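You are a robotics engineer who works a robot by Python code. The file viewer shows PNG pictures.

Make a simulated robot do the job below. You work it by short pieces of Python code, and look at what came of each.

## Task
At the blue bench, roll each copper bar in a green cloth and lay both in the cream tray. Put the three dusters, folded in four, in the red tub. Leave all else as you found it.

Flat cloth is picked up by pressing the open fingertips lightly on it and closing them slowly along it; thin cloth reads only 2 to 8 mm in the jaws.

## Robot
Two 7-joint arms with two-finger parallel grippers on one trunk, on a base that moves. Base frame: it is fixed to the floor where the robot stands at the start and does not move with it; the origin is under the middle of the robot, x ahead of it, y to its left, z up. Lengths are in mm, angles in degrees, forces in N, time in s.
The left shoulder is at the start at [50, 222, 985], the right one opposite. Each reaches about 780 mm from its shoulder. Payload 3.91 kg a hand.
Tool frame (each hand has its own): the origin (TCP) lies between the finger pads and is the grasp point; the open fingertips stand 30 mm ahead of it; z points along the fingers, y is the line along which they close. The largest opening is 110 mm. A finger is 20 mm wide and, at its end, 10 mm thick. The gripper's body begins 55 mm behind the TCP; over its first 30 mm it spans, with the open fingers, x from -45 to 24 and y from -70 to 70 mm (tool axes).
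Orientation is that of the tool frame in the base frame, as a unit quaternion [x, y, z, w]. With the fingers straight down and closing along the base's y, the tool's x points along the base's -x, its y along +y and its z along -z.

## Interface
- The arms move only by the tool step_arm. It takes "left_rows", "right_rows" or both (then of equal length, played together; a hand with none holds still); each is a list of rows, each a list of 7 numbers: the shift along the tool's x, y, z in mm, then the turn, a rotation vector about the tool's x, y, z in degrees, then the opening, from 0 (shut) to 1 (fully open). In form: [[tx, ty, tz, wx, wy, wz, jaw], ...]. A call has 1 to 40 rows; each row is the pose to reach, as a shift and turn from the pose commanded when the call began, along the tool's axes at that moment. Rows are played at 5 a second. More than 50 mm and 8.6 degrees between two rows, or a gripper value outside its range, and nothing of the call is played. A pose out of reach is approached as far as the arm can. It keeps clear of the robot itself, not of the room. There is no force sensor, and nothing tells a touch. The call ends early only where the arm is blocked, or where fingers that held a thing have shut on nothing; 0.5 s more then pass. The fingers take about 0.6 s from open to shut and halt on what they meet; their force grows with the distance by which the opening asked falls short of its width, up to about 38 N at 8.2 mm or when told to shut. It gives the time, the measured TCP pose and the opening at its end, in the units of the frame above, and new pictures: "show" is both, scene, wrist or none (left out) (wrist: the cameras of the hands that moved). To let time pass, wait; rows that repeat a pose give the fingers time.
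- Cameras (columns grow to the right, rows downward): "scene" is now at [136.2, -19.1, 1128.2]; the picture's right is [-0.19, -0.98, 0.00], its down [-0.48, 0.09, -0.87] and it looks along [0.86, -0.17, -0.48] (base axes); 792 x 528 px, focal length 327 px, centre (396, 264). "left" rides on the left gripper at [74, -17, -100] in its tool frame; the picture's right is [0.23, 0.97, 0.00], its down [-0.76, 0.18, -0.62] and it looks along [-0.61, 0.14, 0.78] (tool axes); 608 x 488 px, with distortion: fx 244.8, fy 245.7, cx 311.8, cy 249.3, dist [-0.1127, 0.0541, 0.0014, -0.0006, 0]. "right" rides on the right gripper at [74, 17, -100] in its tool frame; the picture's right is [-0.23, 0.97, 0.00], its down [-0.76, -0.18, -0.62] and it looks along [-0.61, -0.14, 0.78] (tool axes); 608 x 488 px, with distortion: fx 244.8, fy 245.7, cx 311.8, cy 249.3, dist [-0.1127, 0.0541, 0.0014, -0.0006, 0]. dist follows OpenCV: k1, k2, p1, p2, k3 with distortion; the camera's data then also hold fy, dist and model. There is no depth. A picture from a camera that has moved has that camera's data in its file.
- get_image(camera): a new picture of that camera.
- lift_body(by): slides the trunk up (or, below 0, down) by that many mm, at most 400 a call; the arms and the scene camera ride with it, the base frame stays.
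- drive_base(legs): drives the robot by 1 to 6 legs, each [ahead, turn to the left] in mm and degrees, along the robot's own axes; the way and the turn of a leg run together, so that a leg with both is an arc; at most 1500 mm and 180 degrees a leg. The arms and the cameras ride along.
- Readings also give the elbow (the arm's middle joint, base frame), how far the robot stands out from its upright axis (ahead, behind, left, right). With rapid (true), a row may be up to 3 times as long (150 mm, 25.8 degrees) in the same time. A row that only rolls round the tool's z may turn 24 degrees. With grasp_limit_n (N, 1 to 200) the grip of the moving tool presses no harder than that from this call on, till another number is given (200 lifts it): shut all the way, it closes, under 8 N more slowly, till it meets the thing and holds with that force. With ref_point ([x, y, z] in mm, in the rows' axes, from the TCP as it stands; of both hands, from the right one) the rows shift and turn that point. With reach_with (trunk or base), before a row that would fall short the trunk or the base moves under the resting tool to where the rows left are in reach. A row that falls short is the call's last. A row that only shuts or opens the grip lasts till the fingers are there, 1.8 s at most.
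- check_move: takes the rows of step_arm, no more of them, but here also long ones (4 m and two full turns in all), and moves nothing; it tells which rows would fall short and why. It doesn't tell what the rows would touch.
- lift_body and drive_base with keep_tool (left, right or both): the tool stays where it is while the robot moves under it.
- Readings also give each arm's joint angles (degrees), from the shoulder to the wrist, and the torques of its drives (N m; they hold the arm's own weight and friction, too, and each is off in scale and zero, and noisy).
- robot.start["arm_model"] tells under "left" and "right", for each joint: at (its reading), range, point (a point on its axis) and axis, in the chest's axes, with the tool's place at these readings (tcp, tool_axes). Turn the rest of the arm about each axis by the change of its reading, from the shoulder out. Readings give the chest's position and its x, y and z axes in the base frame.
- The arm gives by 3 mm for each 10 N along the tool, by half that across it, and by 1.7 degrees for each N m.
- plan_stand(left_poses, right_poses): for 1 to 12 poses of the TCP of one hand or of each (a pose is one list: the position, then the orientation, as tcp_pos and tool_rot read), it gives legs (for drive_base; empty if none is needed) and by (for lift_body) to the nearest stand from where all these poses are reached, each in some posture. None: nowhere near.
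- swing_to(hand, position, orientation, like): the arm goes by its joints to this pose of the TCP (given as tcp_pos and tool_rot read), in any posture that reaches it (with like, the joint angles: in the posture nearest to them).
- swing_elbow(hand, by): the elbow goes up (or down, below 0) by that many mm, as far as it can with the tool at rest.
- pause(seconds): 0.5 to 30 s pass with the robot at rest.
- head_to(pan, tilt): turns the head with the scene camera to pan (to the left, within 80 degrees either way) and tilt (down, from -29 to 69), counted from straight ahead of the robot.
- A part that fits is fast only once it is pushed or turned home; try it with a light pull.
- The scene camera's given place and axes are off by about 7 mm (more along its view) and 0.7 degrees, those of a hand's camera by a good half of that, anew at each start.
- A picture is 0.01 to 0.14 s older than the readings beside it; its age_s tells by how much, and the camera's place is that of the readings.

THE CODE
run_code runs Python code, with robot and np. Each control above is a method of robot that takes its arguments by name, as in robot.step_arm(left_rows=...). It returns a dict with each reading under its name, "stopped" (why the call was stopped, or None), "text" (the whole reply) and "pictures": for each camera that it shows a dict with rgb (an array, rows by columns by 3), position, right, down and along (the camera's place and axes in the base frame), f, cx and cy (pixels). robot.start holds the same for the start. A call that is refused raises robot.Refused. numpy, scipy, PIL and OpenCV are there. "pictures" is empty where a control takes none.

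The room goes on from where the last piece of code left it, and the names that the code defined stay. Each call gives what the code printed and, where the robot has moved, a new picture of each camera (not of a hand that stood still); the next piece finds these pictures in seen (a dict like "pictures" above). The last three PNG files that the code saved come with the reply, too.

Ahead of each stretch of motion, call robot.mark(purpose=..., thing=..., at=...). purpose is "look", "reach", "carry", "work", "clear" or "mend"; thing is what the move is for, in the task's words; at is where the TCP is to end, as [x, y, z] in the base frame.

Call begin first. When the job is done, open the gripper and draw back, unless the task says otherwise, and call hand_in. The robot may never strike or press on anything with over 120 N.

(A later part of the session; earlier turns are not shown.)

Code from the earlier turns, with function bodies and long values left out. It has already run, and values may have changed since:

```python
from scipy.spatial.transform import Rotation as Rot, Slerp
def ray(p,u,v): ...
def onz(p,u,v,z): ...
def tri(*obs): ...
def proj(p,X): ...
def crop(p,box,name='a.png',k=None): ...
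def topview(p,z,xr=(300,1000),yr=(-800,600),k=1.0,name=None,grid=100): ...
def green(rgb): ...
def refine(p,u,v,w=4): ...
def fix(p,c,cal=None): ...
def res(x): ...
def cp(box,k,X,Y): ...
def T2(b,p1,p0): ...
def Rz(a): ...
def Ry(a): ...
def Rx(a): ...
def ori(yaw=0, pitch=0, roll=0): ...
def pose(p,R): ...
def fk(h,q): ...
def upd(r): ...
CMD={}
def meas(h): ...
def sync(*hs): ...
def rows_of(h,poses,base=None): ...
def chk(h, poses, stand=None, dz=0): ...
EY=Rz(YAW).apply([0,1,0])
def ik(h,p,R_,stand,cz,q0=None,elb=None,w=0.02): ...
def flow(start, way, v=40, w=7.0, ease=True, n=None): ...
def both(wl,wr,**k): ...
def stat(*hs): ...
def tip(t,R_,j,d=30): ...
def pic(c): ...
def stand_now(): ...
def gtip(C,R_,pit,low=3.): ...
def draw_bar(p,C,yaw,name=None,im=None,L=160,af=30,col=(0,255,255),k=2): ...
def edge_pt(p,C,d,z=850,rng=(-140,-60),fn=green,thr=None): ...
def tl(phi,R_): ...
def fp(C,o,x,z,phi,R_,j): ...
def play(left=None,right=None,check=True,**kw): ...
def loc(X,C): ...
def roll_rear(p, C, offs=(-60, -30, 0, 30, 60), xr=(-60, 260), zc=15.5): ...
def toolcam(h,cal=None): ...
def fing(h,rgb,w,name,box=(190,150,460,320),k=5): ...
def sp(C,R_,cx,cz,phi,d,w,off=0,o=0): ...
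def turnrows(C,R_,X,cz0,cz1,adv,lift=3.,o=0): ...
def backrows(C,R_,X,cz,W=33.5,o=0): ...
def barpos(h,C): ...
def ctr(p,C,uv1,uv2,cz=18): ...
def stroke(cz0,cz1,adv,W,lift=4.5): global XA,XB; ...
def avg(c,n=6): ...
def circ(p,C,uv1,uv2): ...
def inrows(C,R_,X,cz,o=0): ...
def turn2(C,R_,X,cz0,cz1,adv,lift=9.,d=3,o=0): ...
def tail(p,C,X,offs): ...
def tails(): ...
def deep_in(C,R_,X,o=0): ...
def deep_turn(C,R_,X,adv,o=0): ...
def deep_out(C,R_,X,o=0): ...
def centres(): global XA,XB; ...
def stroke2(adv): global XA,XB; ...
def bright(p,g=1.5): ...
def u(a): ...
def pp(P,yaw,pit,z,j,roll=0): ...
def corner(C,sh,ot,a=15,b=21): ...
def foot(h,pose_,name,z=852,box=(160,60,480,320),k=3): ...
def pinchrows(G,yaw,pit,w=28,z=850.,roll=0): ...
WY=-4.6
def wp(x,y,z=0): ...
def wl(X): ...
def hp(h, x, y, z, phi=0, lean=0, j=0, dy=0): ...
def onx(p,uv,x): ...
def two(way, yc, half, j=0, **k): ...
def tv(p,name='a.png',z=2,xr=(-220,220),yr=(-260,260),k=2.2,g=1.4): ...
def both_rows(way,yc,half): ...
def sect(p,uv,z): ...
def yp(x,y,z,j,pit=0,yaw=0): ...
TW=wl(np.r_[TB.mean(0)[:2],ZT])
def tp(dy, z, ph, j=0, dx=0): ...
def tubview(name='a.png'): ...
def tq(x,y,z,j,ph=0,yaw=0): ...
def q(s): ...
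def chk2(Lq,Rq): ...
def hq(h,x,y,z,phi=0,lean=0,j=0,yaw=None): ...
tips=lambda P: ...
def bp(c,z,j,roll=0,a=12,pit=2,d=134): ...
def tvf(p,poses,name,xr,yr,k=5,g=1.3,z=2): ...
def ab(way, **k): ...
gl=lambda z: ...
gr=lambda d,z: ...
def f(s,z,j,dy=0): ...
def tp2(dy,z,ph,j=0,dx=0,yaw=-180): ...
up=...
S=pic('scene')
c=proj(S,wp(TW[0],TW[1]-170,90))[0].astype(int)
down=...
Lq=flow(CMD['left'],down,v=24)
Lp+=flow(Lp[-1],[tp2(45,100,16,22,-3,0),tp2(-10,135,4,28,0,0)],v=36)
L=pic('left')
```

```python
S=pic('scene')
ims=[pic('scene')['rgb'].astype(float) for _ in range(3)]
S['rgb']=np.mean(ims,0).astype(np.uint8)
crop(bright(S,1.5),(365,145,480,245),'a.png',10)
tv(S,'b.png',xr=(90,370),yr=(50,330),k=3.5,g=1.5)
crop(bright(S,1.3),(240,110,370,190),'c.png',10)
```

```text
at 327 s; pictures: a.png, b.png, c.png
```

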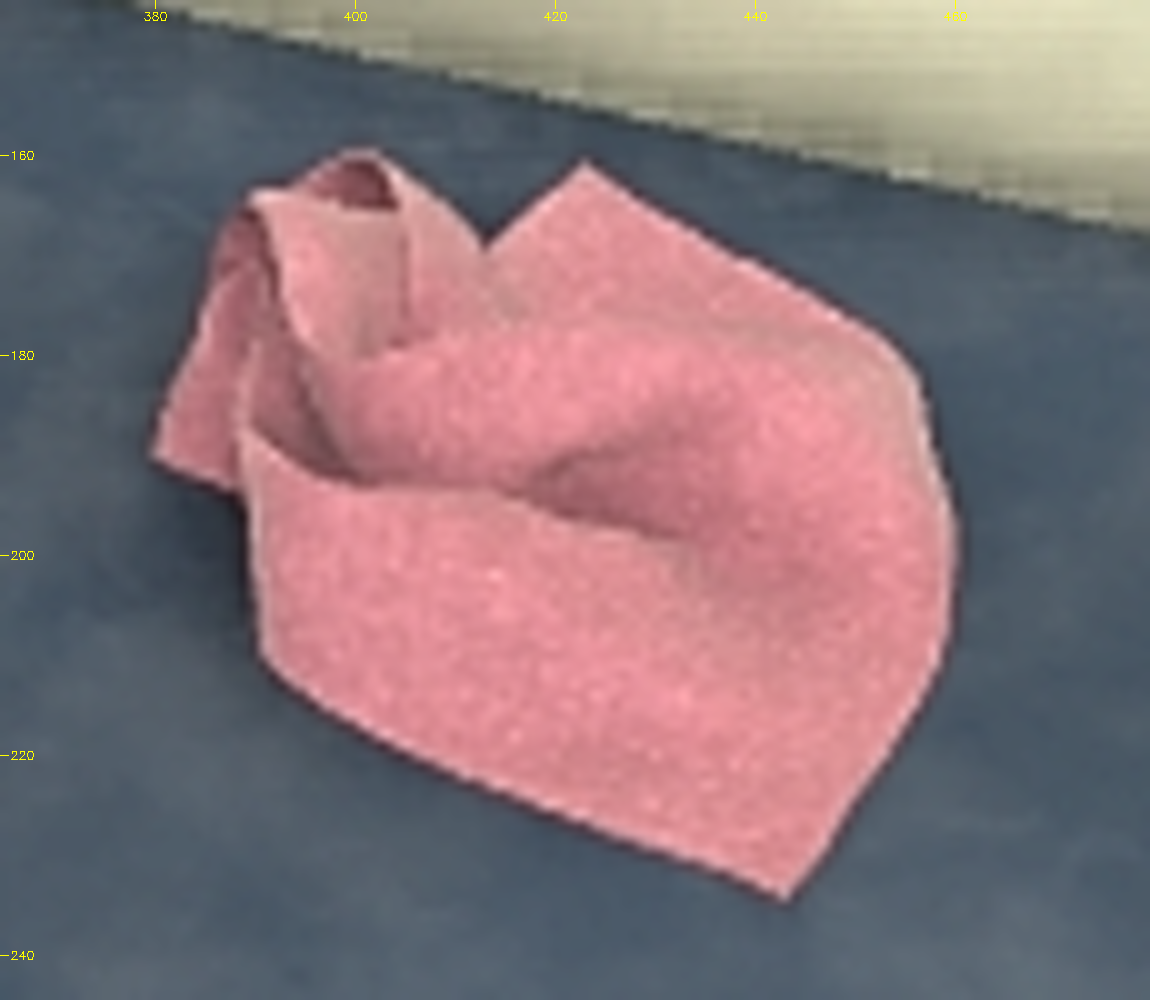

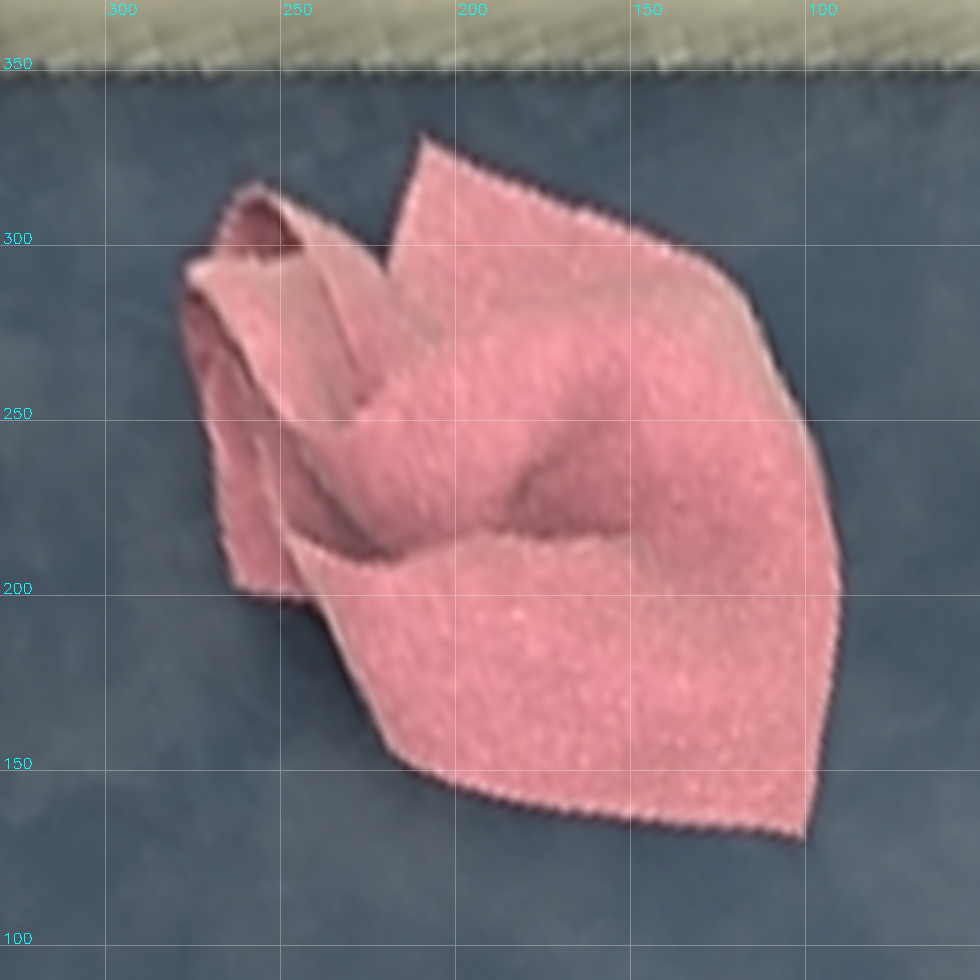

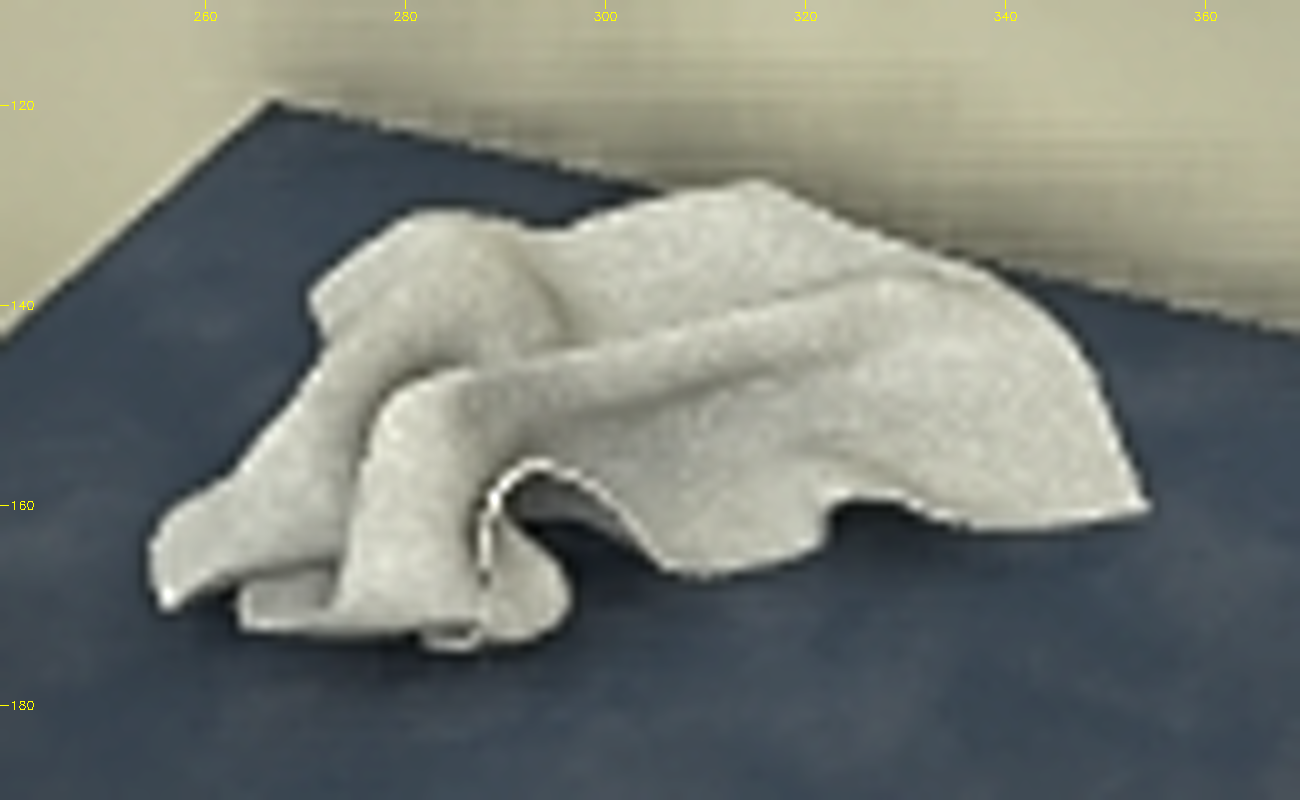

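```python
P1=np.array([131,100.]);G1=P1+15*u(-8)[:2]+24*u(84)[:2];print(G1)
for pit in(0,10,20,30):
    w=flow(CMD['right'],[yp(60,-60,110,28,pit/2,40),yp(G1[0],G1[1],30,28,pit,-7),yp(G1[0],G1[1],0,28,pit,-7)],v=40)
    print('R',pit,q(chk('right',w)['text']))
for pit in(0,10):
  for yw in(-7,):
    w=flow(CMD['left'],[yp(60,260,130,28,pit/2,0),yp(G1[0],G1[1],30,28,pit,yw),yp(G1[0],G1[1],0,28,pit,yw)],v=40)
    print('L',pit,q(chk('left',w)['text']))
```

```text
[148.4 121.8]
R 0 right hand would fall short: row 14, 15, 16, 17 (row 14: joint 2 at its end (1 is at the shoulder); short by 24.0 mm and 6.0 degrees; no clear posture reaches the last pose from here; it does with the base 100.0 mm ahead and 0.0 to the left and the trunk moved by -150.0; it does with the tool turned
R 10 right hand would fall short: row 15, 16, 17 (row 15: joint 2 at its end (1 is at the shoulder); short by 11.0 mm and 3.0 degrees; the last pose is in reach with the trunk moved by -100.0 mm; with reach_with the robot looks for a place from which the rows are in reach)
R 20 every row is in reach
R 30 every row is in reach
L 0 every row is in reach
L 10 every row is in reach
at 327 s; pictures: scene
```

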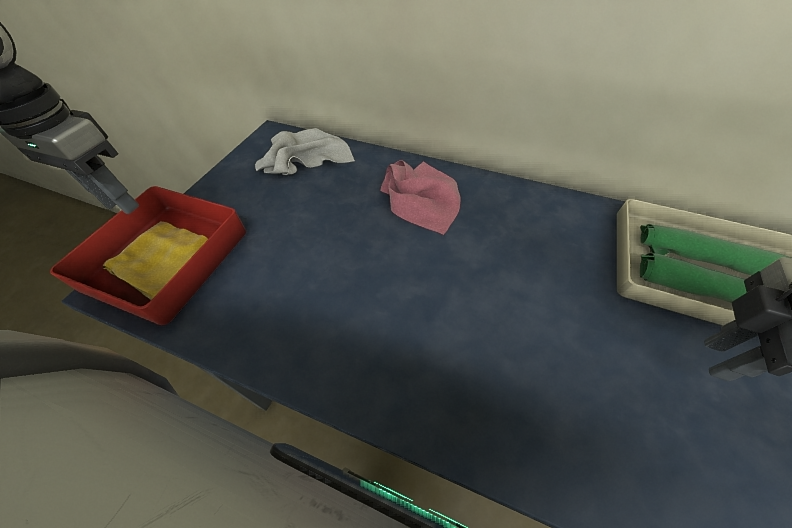

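```python
sync()
G1=P1+21*u(-8)[:2]+24*u(84)[:2]
PIT=18
Rp=flow(CMD['right'],[yp(55,-90,100,28,8,42),yp(G1[0]-8,G1[1]-4,34,28,PIT,-6)],v=38,w=7.5)
print(len(Rp),q(chk('right',Rp+[yp(G1[0],G1[1],0,28,PIT,-6)])['text']))
robot.mark(purpose='reach',thing='pink duster',at=[float(v) for v in yp(G1[0],G1[1],0,28,PIT,-6)[0]])
play(right=Rp)
Rr=pic('right');tvf(Rr,[yp(G1[0],G1[1],0,28,PIT,-6)],'a.png',(100,260),(50,230),k=5,g=1.4);
```

```text
16 every row is in reach
right t 330.5 tcp [746.8 -53.5 914.4] err [ 0.7 -0.  -1.2] [-0.   0.1 -0.2] w 27.7 q [82, -20, -111, 41, 81, -66, 73] chest z 1222.9
at 331 s; pictures: scene, right, a.png
```

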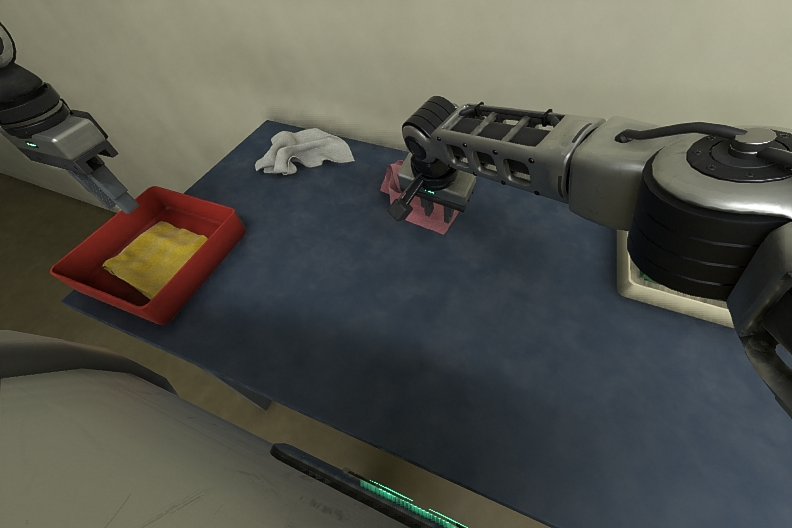

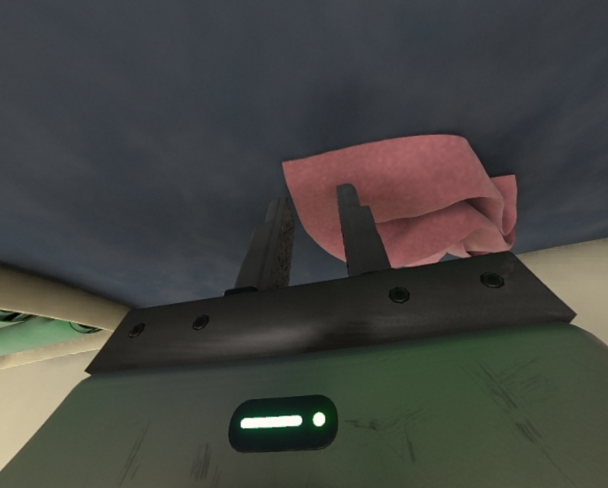

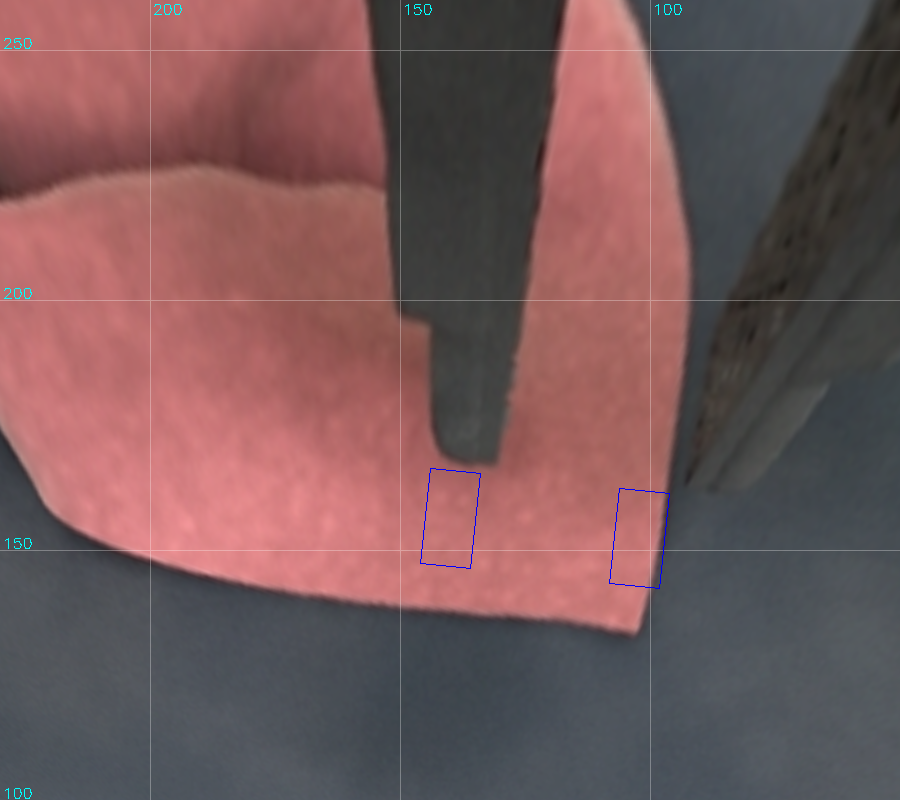

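```python
G1=np.array([133,102.])+21*u(-8)[:2]+24*u(84)[:2]
f=lambda z,j:yp(G1[0],G1[1],z,j,PIT,-7)
play(right=[f(18,28),f(7,28),f(1,28),f(-.3,28)]+[f(-.3,j) for j in(24,19.5,15,10.5,5,0,0)])
Rr=pic('right');crop(bright(Rr,1.6),(220,110,440,280),'a.png',5)
```

```text
Traceback (most recent call last):
  File "code133", line 3, in <module>
    play(right=[f(18,28),f(7,28),f(1,28),f(-.3,28)]+[f(-.3,j) for j in(24,19.5,15,10.5,5,0,0)])
    ~~~~^^^^^^^^^^^^^^^^^^^^^^^^^^^^^^^^^^^^^^^^^^^^^^^^^^^^^^^^^^^^^^^^^^^^^^^^^^^^^^^^^^^^^^^
  File "code22", line 9, in play
    if 'every row is in reach' not in t: raise RuntimeError('not played: '+t)
                                         ^^^^^^^^^^^^^^^^^^^^^^^^^^^^^^^^^^^^
RuntimeError: not played: right hand would fall short: row 2, 3, 4, 5, 6, 7, 8, 9, 10, 11 (row 2: joint 2 at its end (1 is at the shoulder); short by 11.0 mm and 0.0 degrees; the last pose is in reach with the trunk moved by -50.0 mm; with reach_with the robot looks for a place from which the rows are in reach)
at 331 s; pictures: scene
```

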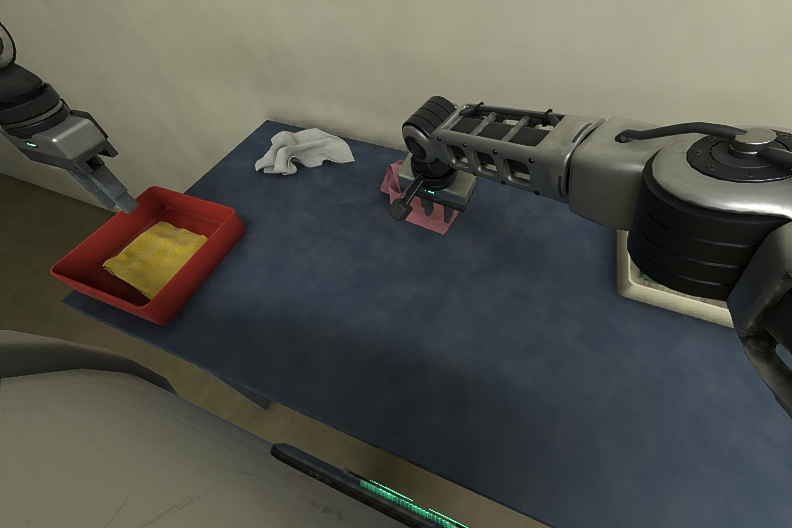

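```python
for PIT in(21,23,25,28):
    f=lambda z,j:yp(G1[0],G1[1],z,j,PIT,-7)
    t=chk('right',[f(18,28),f(7,28),f(-2,28)])['text'];print(PIT,q(t)[:80])
    if 'every row' in t: break
PIT+=1
play(right=[f(18,28),f(7,28),f(1,28),f(-.3,28)]+[f(-.3,j) for j in(24,19.5,15,10.5,5,0,0)])
Rr=pic('right');crop(bright(Rr,1.6),(220,110,440,280),'a.png',5)
```

```text
21 every row is in reach
right t 334.6 tcp [755.9 -48.3 883. ] err [ 1.2 -0.6  1.7] [ 0.1 -0.4  0.1] w 2.2 q [72, -23, -101, 32, 63, -66, 71] chest z 1222.2
at 335 s; pictures: scene, right, a.png
```

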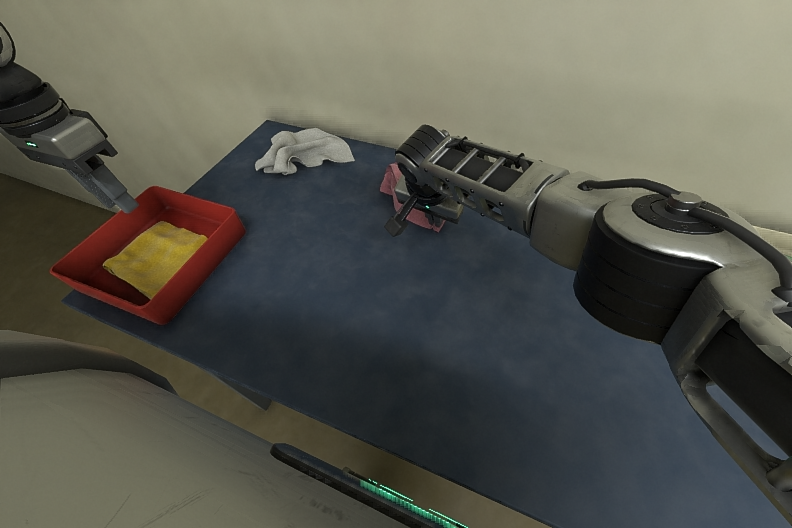

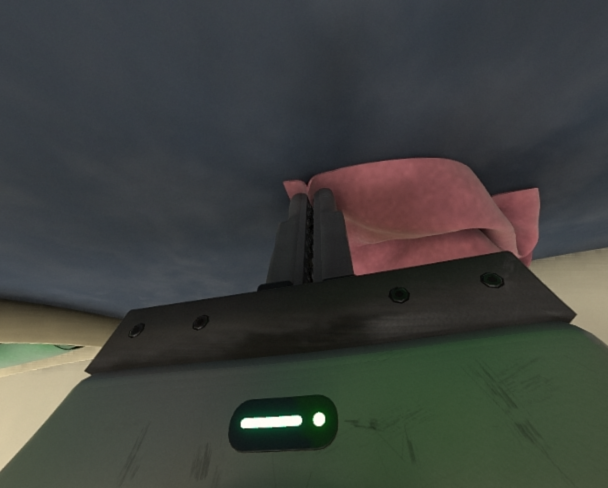

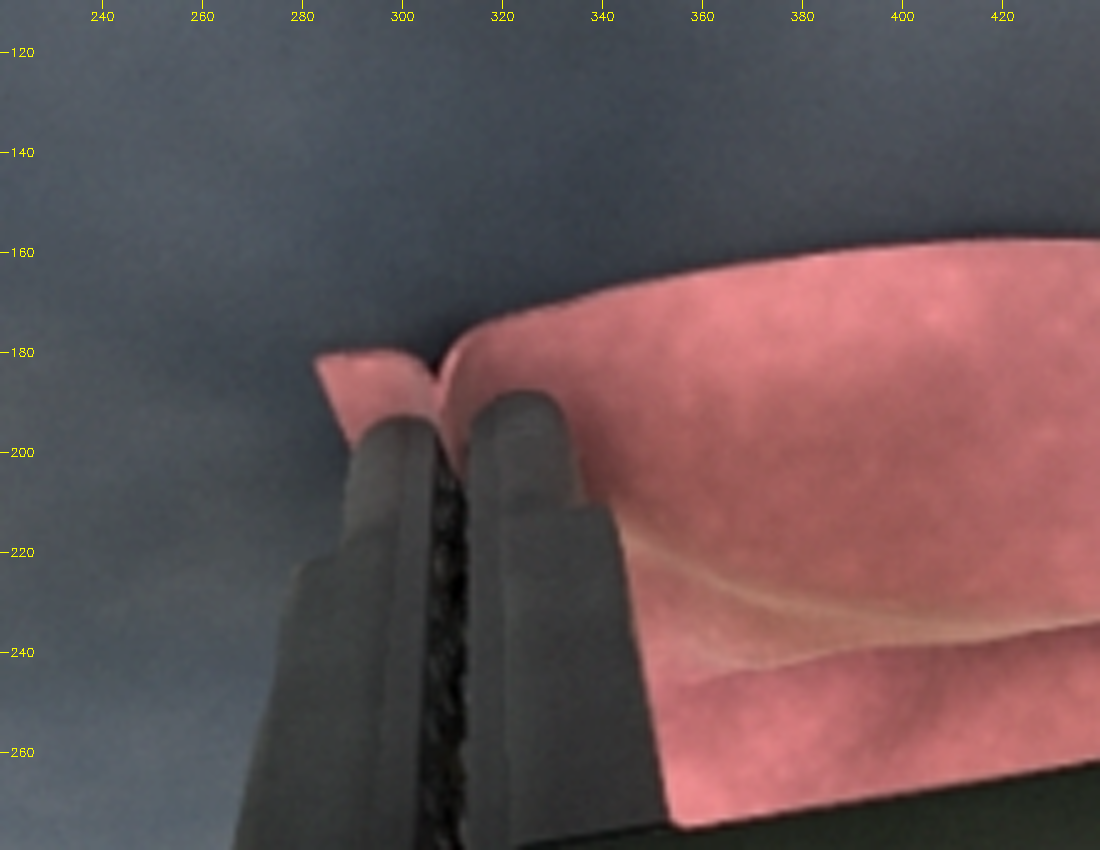

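```python
wr_=[yp(140,112,8,0,21,-7),yp(55,45,10,0,17,-3),yp(-50,-40,8,0,12,5)]
wl_=[hq('left',-20,420,150,0,0,28,-25),hq('left',75,250,135,0,0,28,-75),hq('left',115,120,95,0,0,28,-108)]
Lp,Rp=both(wl_,wr_,v=34,w=7.5);print(len(Lp))
robot.mark(purpose='carry',thing='pink duster',at=[float(v) for v in Rp[-1][0]])
play(Lp,Rp)
S=pic('scene');L=pic('left')
tv(S,'a.png',xr=(-110,200),yr=(-120,200),k=3.5);tv(L,'b.png',xr=(-110,200),yr=(-120,200),k=3.5,g=1.2);
```

```text
18
left t 338.7 tcp [724.9 -49.9 973.8] err [ 0.6 -0.3 -1.2] [0.3 0.4 0. ] w 28.8 q [86, 26, -94, 79, 88, -83, -55] chest z 1222.7
right t 338.7 tcp [ 540.9 -196.1  889.2] err [ 0.2 -0.2 -0.2] [-0.1 -0.  -0.1] w 2.2 q [77, 23, -108, 117, 56, -77, 96] chest z 1222.7
at 339 s; pictures: scene, right, left, a.png, b.png
```

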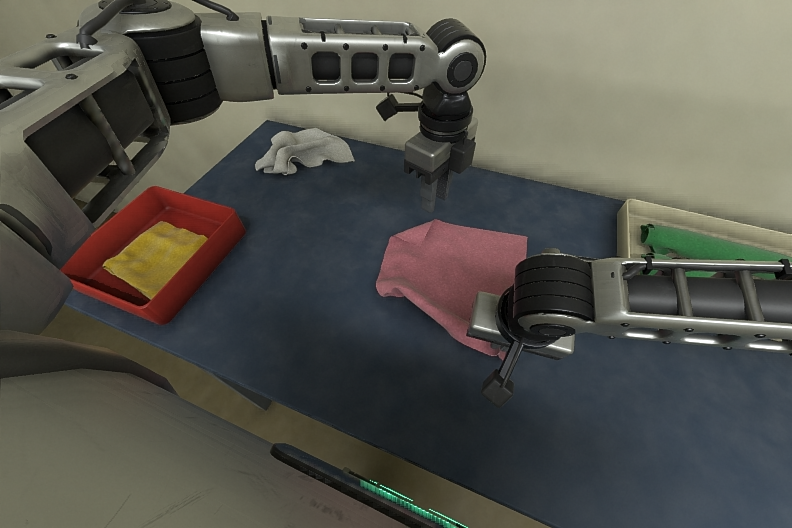

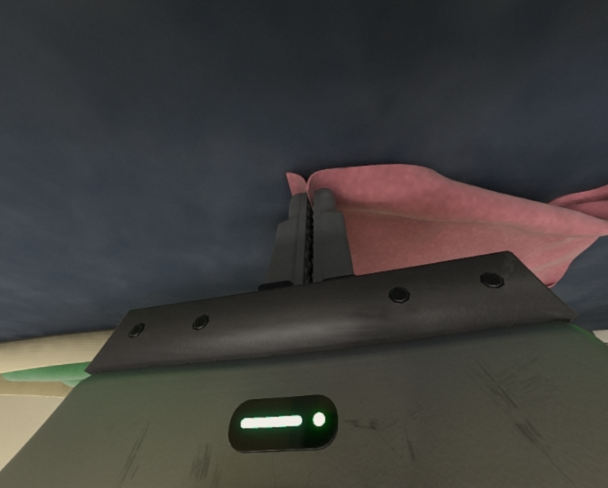

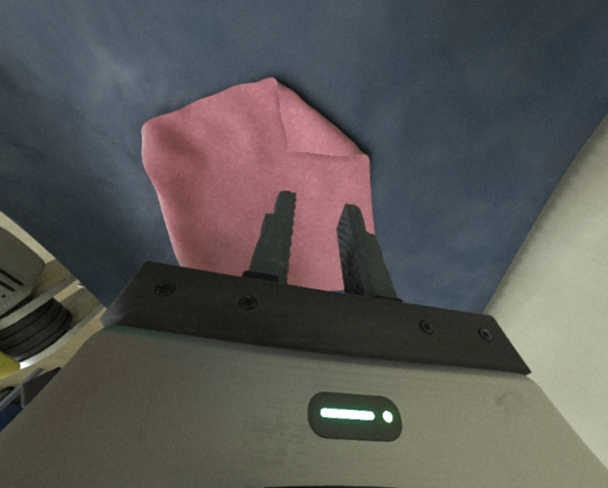

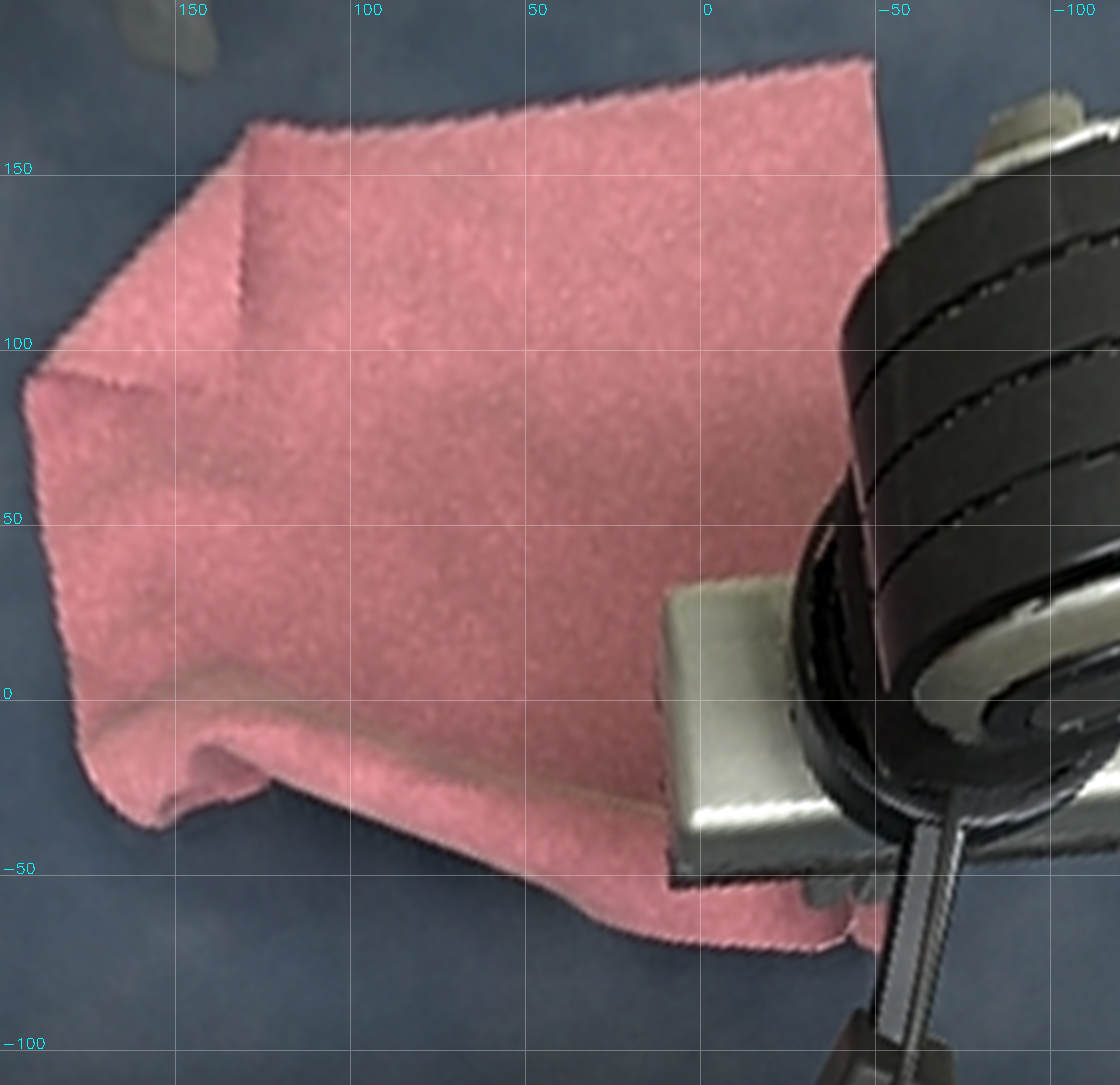

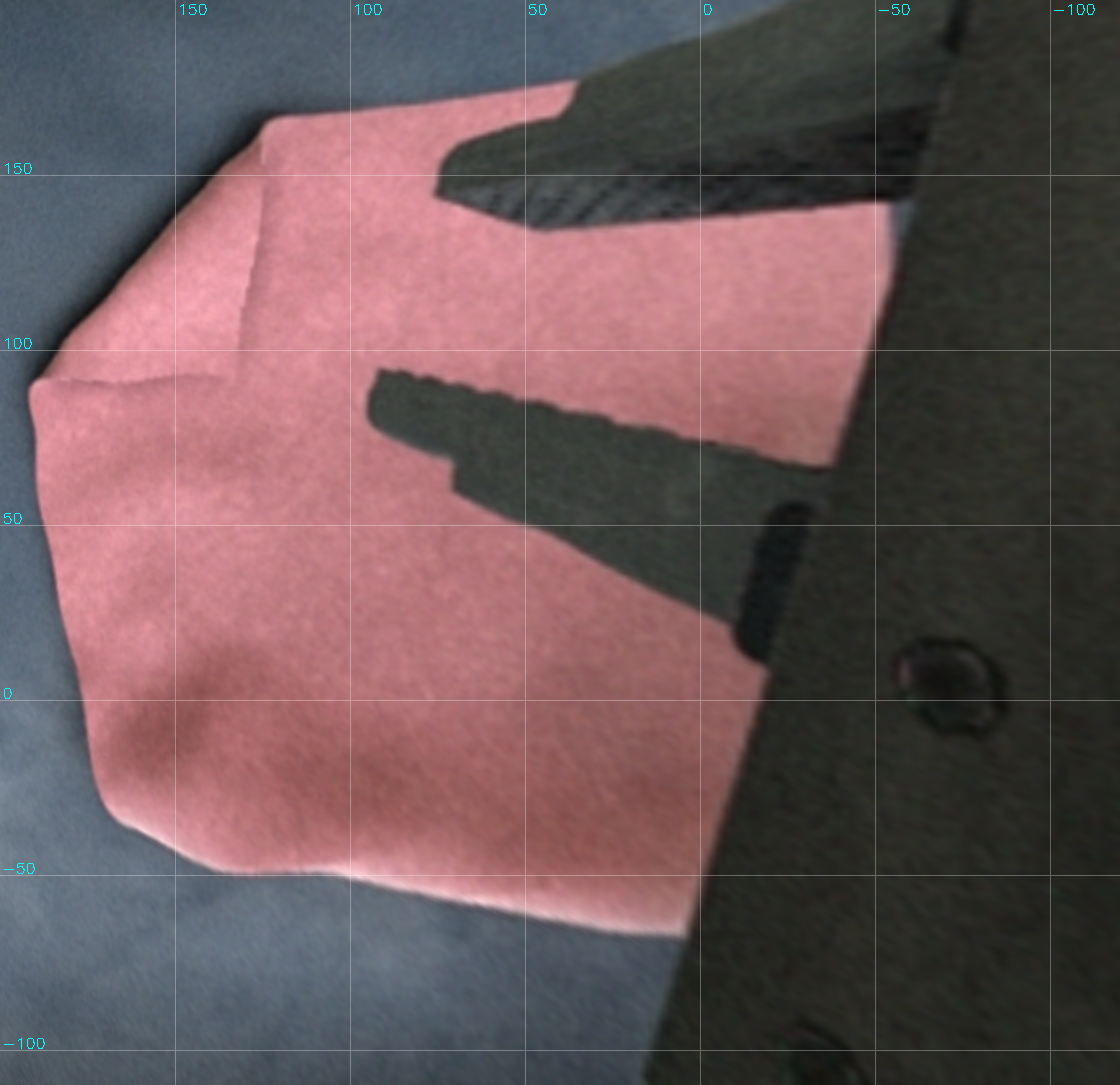

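```python
P2=np.array([183,-49.]);G2=P2+16*u(185)[:2]+24*u(96)[:2]
for PIT in(0,-6,-12,-18):
    Lp=flow(CMD['left'],[yp(G2[0]-3,G2[1]+8,34,28,PIT,-174)],v=34,w=7.8)
    t=chk('left',Lp+[yp(G2[0]+4,G2[1]-4,-3,28,PIT,-174)])['text'];print(PIT,q(t)[:120])
    if 'every row' in t: break
robot.mark(purpose='reach',thing='pink duster',at=[float(v) for v in yp(G2[0],G2[1],0,28,PIT,-174)[0]])
play(Lp)
L=pic('left');tvf(L,[yp(G2[0],G2[1],0,28,PIT,-174)],'a.png',(80,220),(-100,60),k=6,g=1.2);
```

```text
0 left hand would fall short: row 12 (row 12: joint 2 at its end (1 is at the shoulder); short by 12.0 mm and 0.0 degrees;
-6 every row is in reach
left t 341.4 tcp [ 756.5 -191.9  913.3] err [ 0.1 -0.4 -1.6] [ 0.2  0.4 -0.1] w 28.8 q [79, -4, -97, 45, 82, -75, -123] chest z 1222.7
at 341 s; pictures: scene, left, a.png
```

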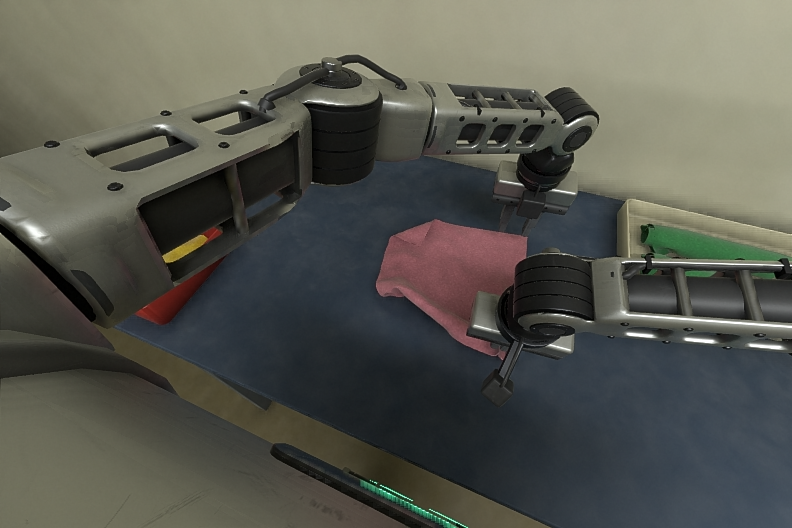

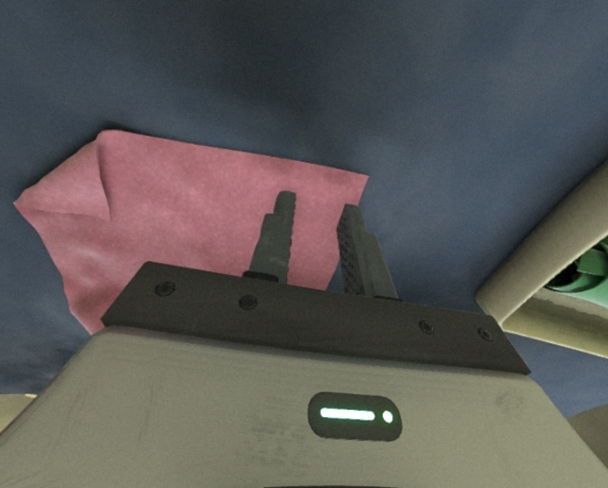

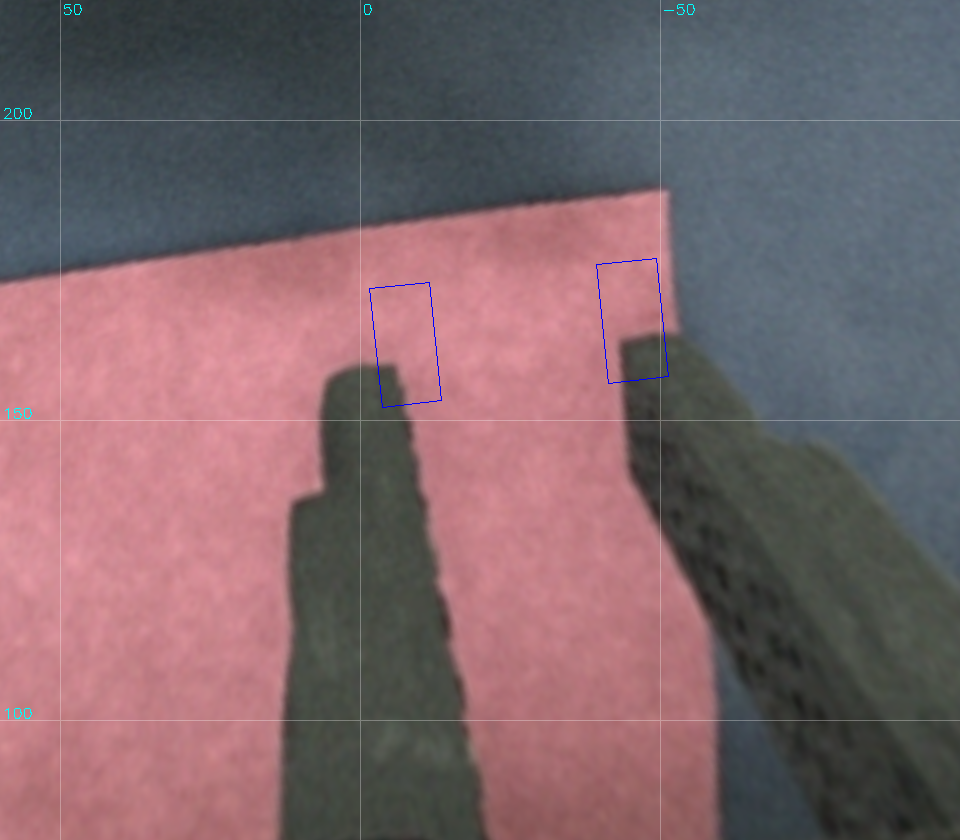

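```python
G2=np.array([187.5,-51.])+17*u(185)[:2]+24*u(96)[:2]
f=lambda z,j:yp(G2[0],G2[1],z,j,PIT-1,-174)
play([f(18,28),f(7,28),f(1,28),f(-.3,28)]+[f(-.3,j) for j in(24,19.5,15,10.5,5,0,0)])
L=pic('left');crop(bright(L,1.3),(220,110,440,280),'a.png',5)
def pairpose(cx,cy,z,ang,half,phi=0,pl=0,pr=0,j=0):
    # hands on a line through (cx,cy) at angle ang (right to left), each facing the other
    d=u(ang)[:2];c=np.array([cx,cy]);Ph=Rot.from_rotvec(EY*np.radians(phi))
    return (tip(wp(*(c+half*d),z),Ph*ori(WY+ang-180,pl),j),tip(wp(*(c-half*d),z),Ph*ori(WY+ang,pr),j))
W_=[pairpose(58,-32,35,6,106,0,-6,12),pairpose(62,-22,130,28,103,-3,-2,10),pairpose(80,-8,225,62,103,-8,0,8),pairpose(105,0,268,90,103,-12,0,6)]
Lp,Rp=both([w[0] for w in W_],[w[1] for w in W_],v=34,w=7.5)
print(len(Lp),chk2(Lp,Rp));print(np.linalg.norm(tips(Lp)-tips(Rp),axis=1).round())
```

```text
left t 344.5 tcp [ 762.  -202.4  882.6] err [ 0.4 -0.3  1.9] [-0.3  0.2 -0.2] w 2.2 q [75, -9, -97, 36, 80, -71, -126] chest z 1222.8
15 every row is in reach
[215. 209. 206. 205. 205. 204. 204. 205. 206. 205. 205. 205. 205. 206.
 206.]
at 345 s; pictures: scene, left, a.png
```

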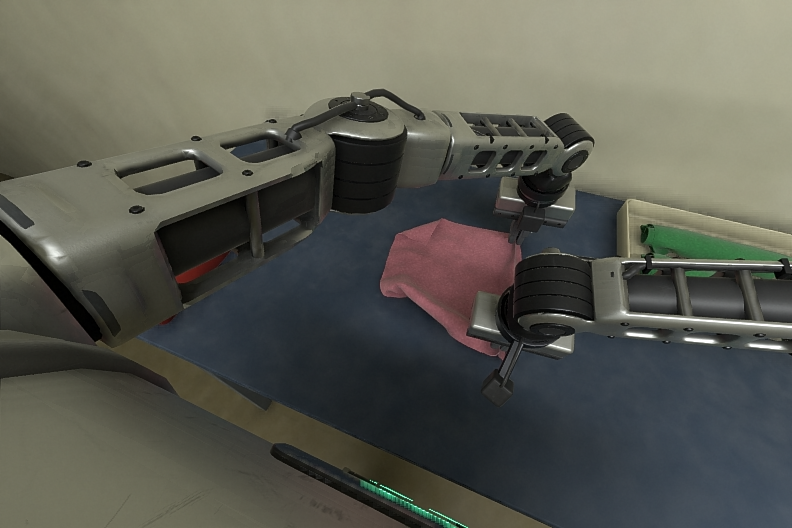

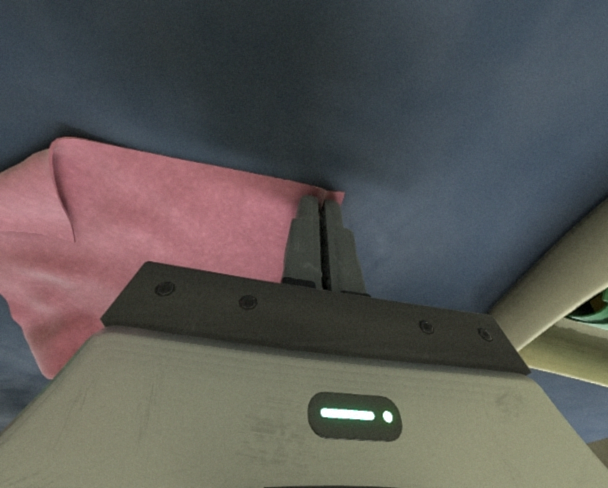

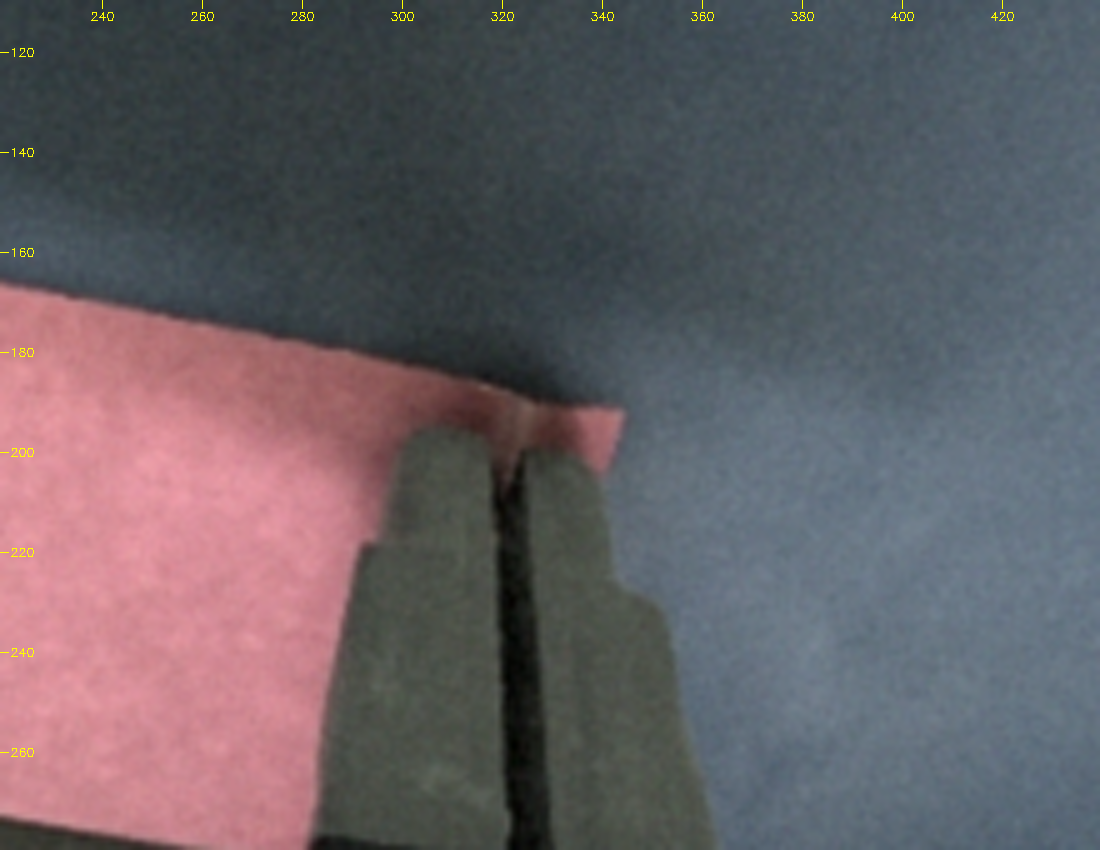

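```python
W_=[pairpose(58,-32,35,6,108,0,-6,12),pairpose(62,-22,130,28,106,-3,-2,10),pairpose(80,-8,225,62,106,-8,0,8),pairpose(105,0,272,90,106,-12,0,6)]
Lp,Rp=both([w[0] for w in W_],[w[1] for w in W_],v=32,w=7.5)
robot.mark(purpose='work',thing='pink duster',at=[float(v) for v in Rp[-1][0]])
play(Lp,Rp)
S=pic('scene');L=pic('left');Rr=pic('right')
crop(bright(S,1.4),(340,40,700,330),'a.png',3)
crop(bright(L,1.2),(200,60,440,300),'b.png',3);crop(bright(Rr,1.5),(200,60,440,300),'c.png',3)
```

```text
left t 347.9 tcp [ 707.9  -61.7 1150.5] err [ 1.   0.6 -0.8] [0.  0.3 0. ] w 2.2 q [104, 30, -88, 92, 92, -93, -28] chest z 1222.0
right t 347.9 tcp [ 690.4 -276.3 1150.3] err [ 0.7  0.4 -0.9] [-0.2  0.1 -0.5] w 2.2 q [105, 33, -89, 93, 95, -87, -30] chest z 1222.0
at 349 s; pictures: scene, right, left, a.png, b.png, c.png
```

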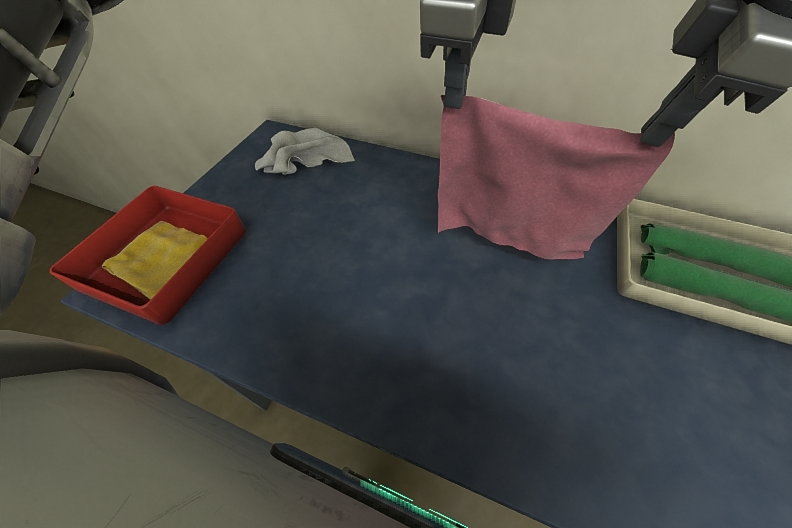

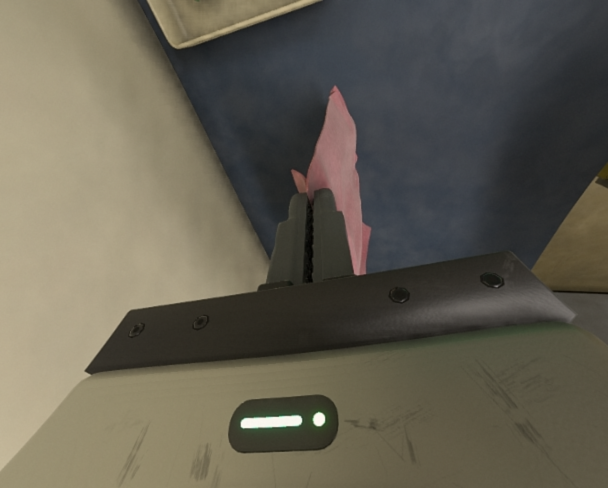

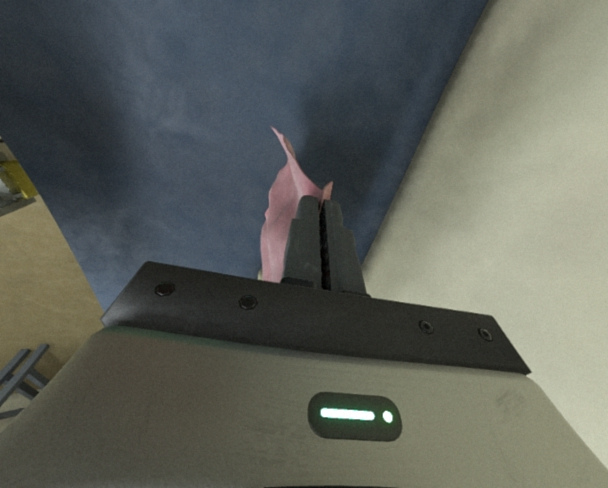

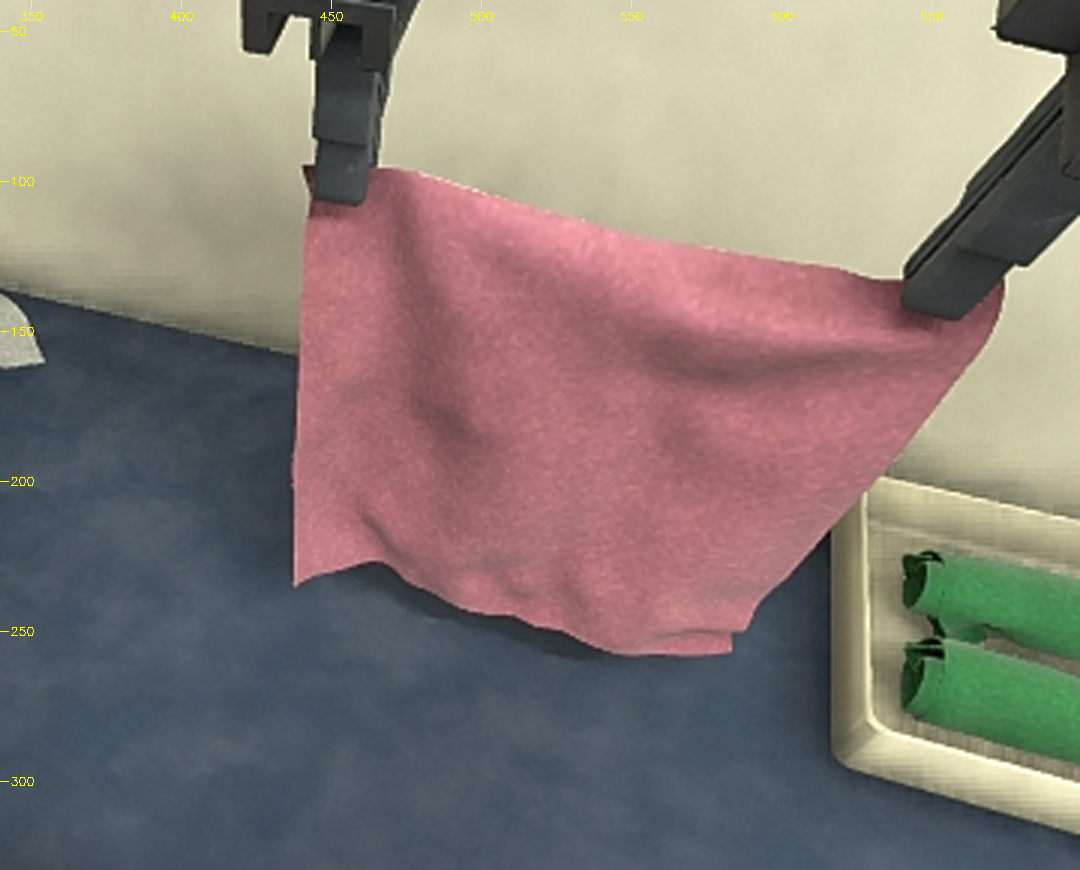

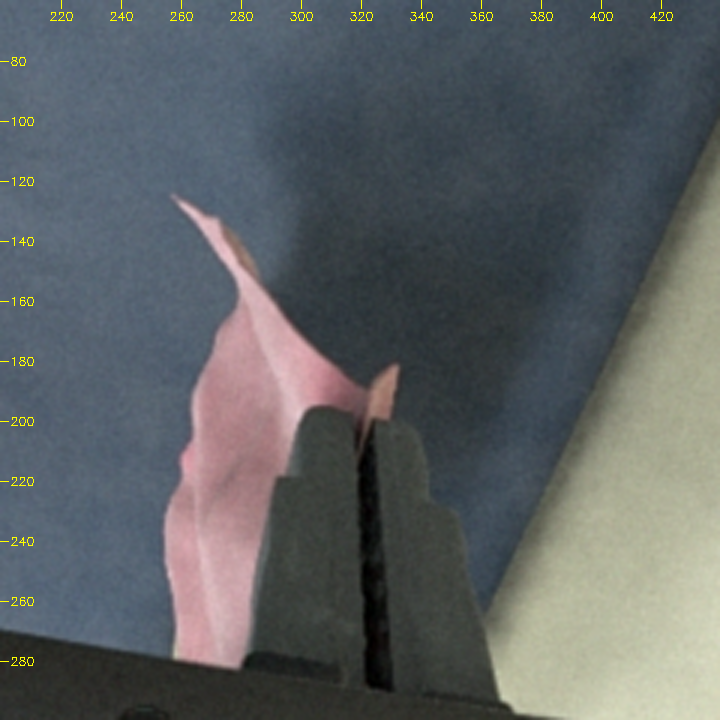

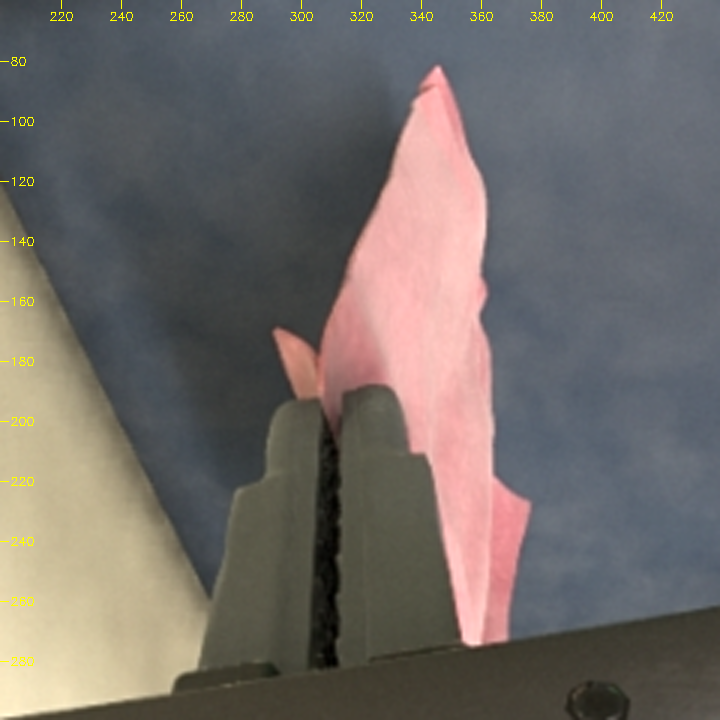

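```python
S=pic('scene');L=pic('left');Rr=pic('right')
def mask_pink(p):
    im=p['rgb'].astype(int);return (im[...,0]>im[...,1]+18)&(im[...,0]>im[...,2]+8)&(im[...,2]>im[...,1]-12)
def topmost(m,box):
    x0,y0,x1,y1=box;ys,xs=np.nonzero(m[y0:y1,x0:x1]);i=ys.argmin();return xs[ys==ys[i]].mean()+x0,ys[i]+y0
a=topmost(mask_pink(L),(220,60,400,200));b=topmost(mask_pink(Rr),(260,40,420,200));print(a,b)
crop(bright(S,1.4),(420,200,610,275),'a.png',7)
X,e=tri((S,437.5,234),(L,*a));print(wl(X),e)
X,e=tri((S,583,257),(Rr,*b));print(wl(X),e)
```

```text
(np.float64(266.5), np.int64(129)) (np.float64(341.5), np.int64(84))
[88.1 99.8 49.2] [3.0, 3.0]
[ 105.2 -127.1   66.5] [2.3, 2.3]
at 349 s; pictures: a.png
```

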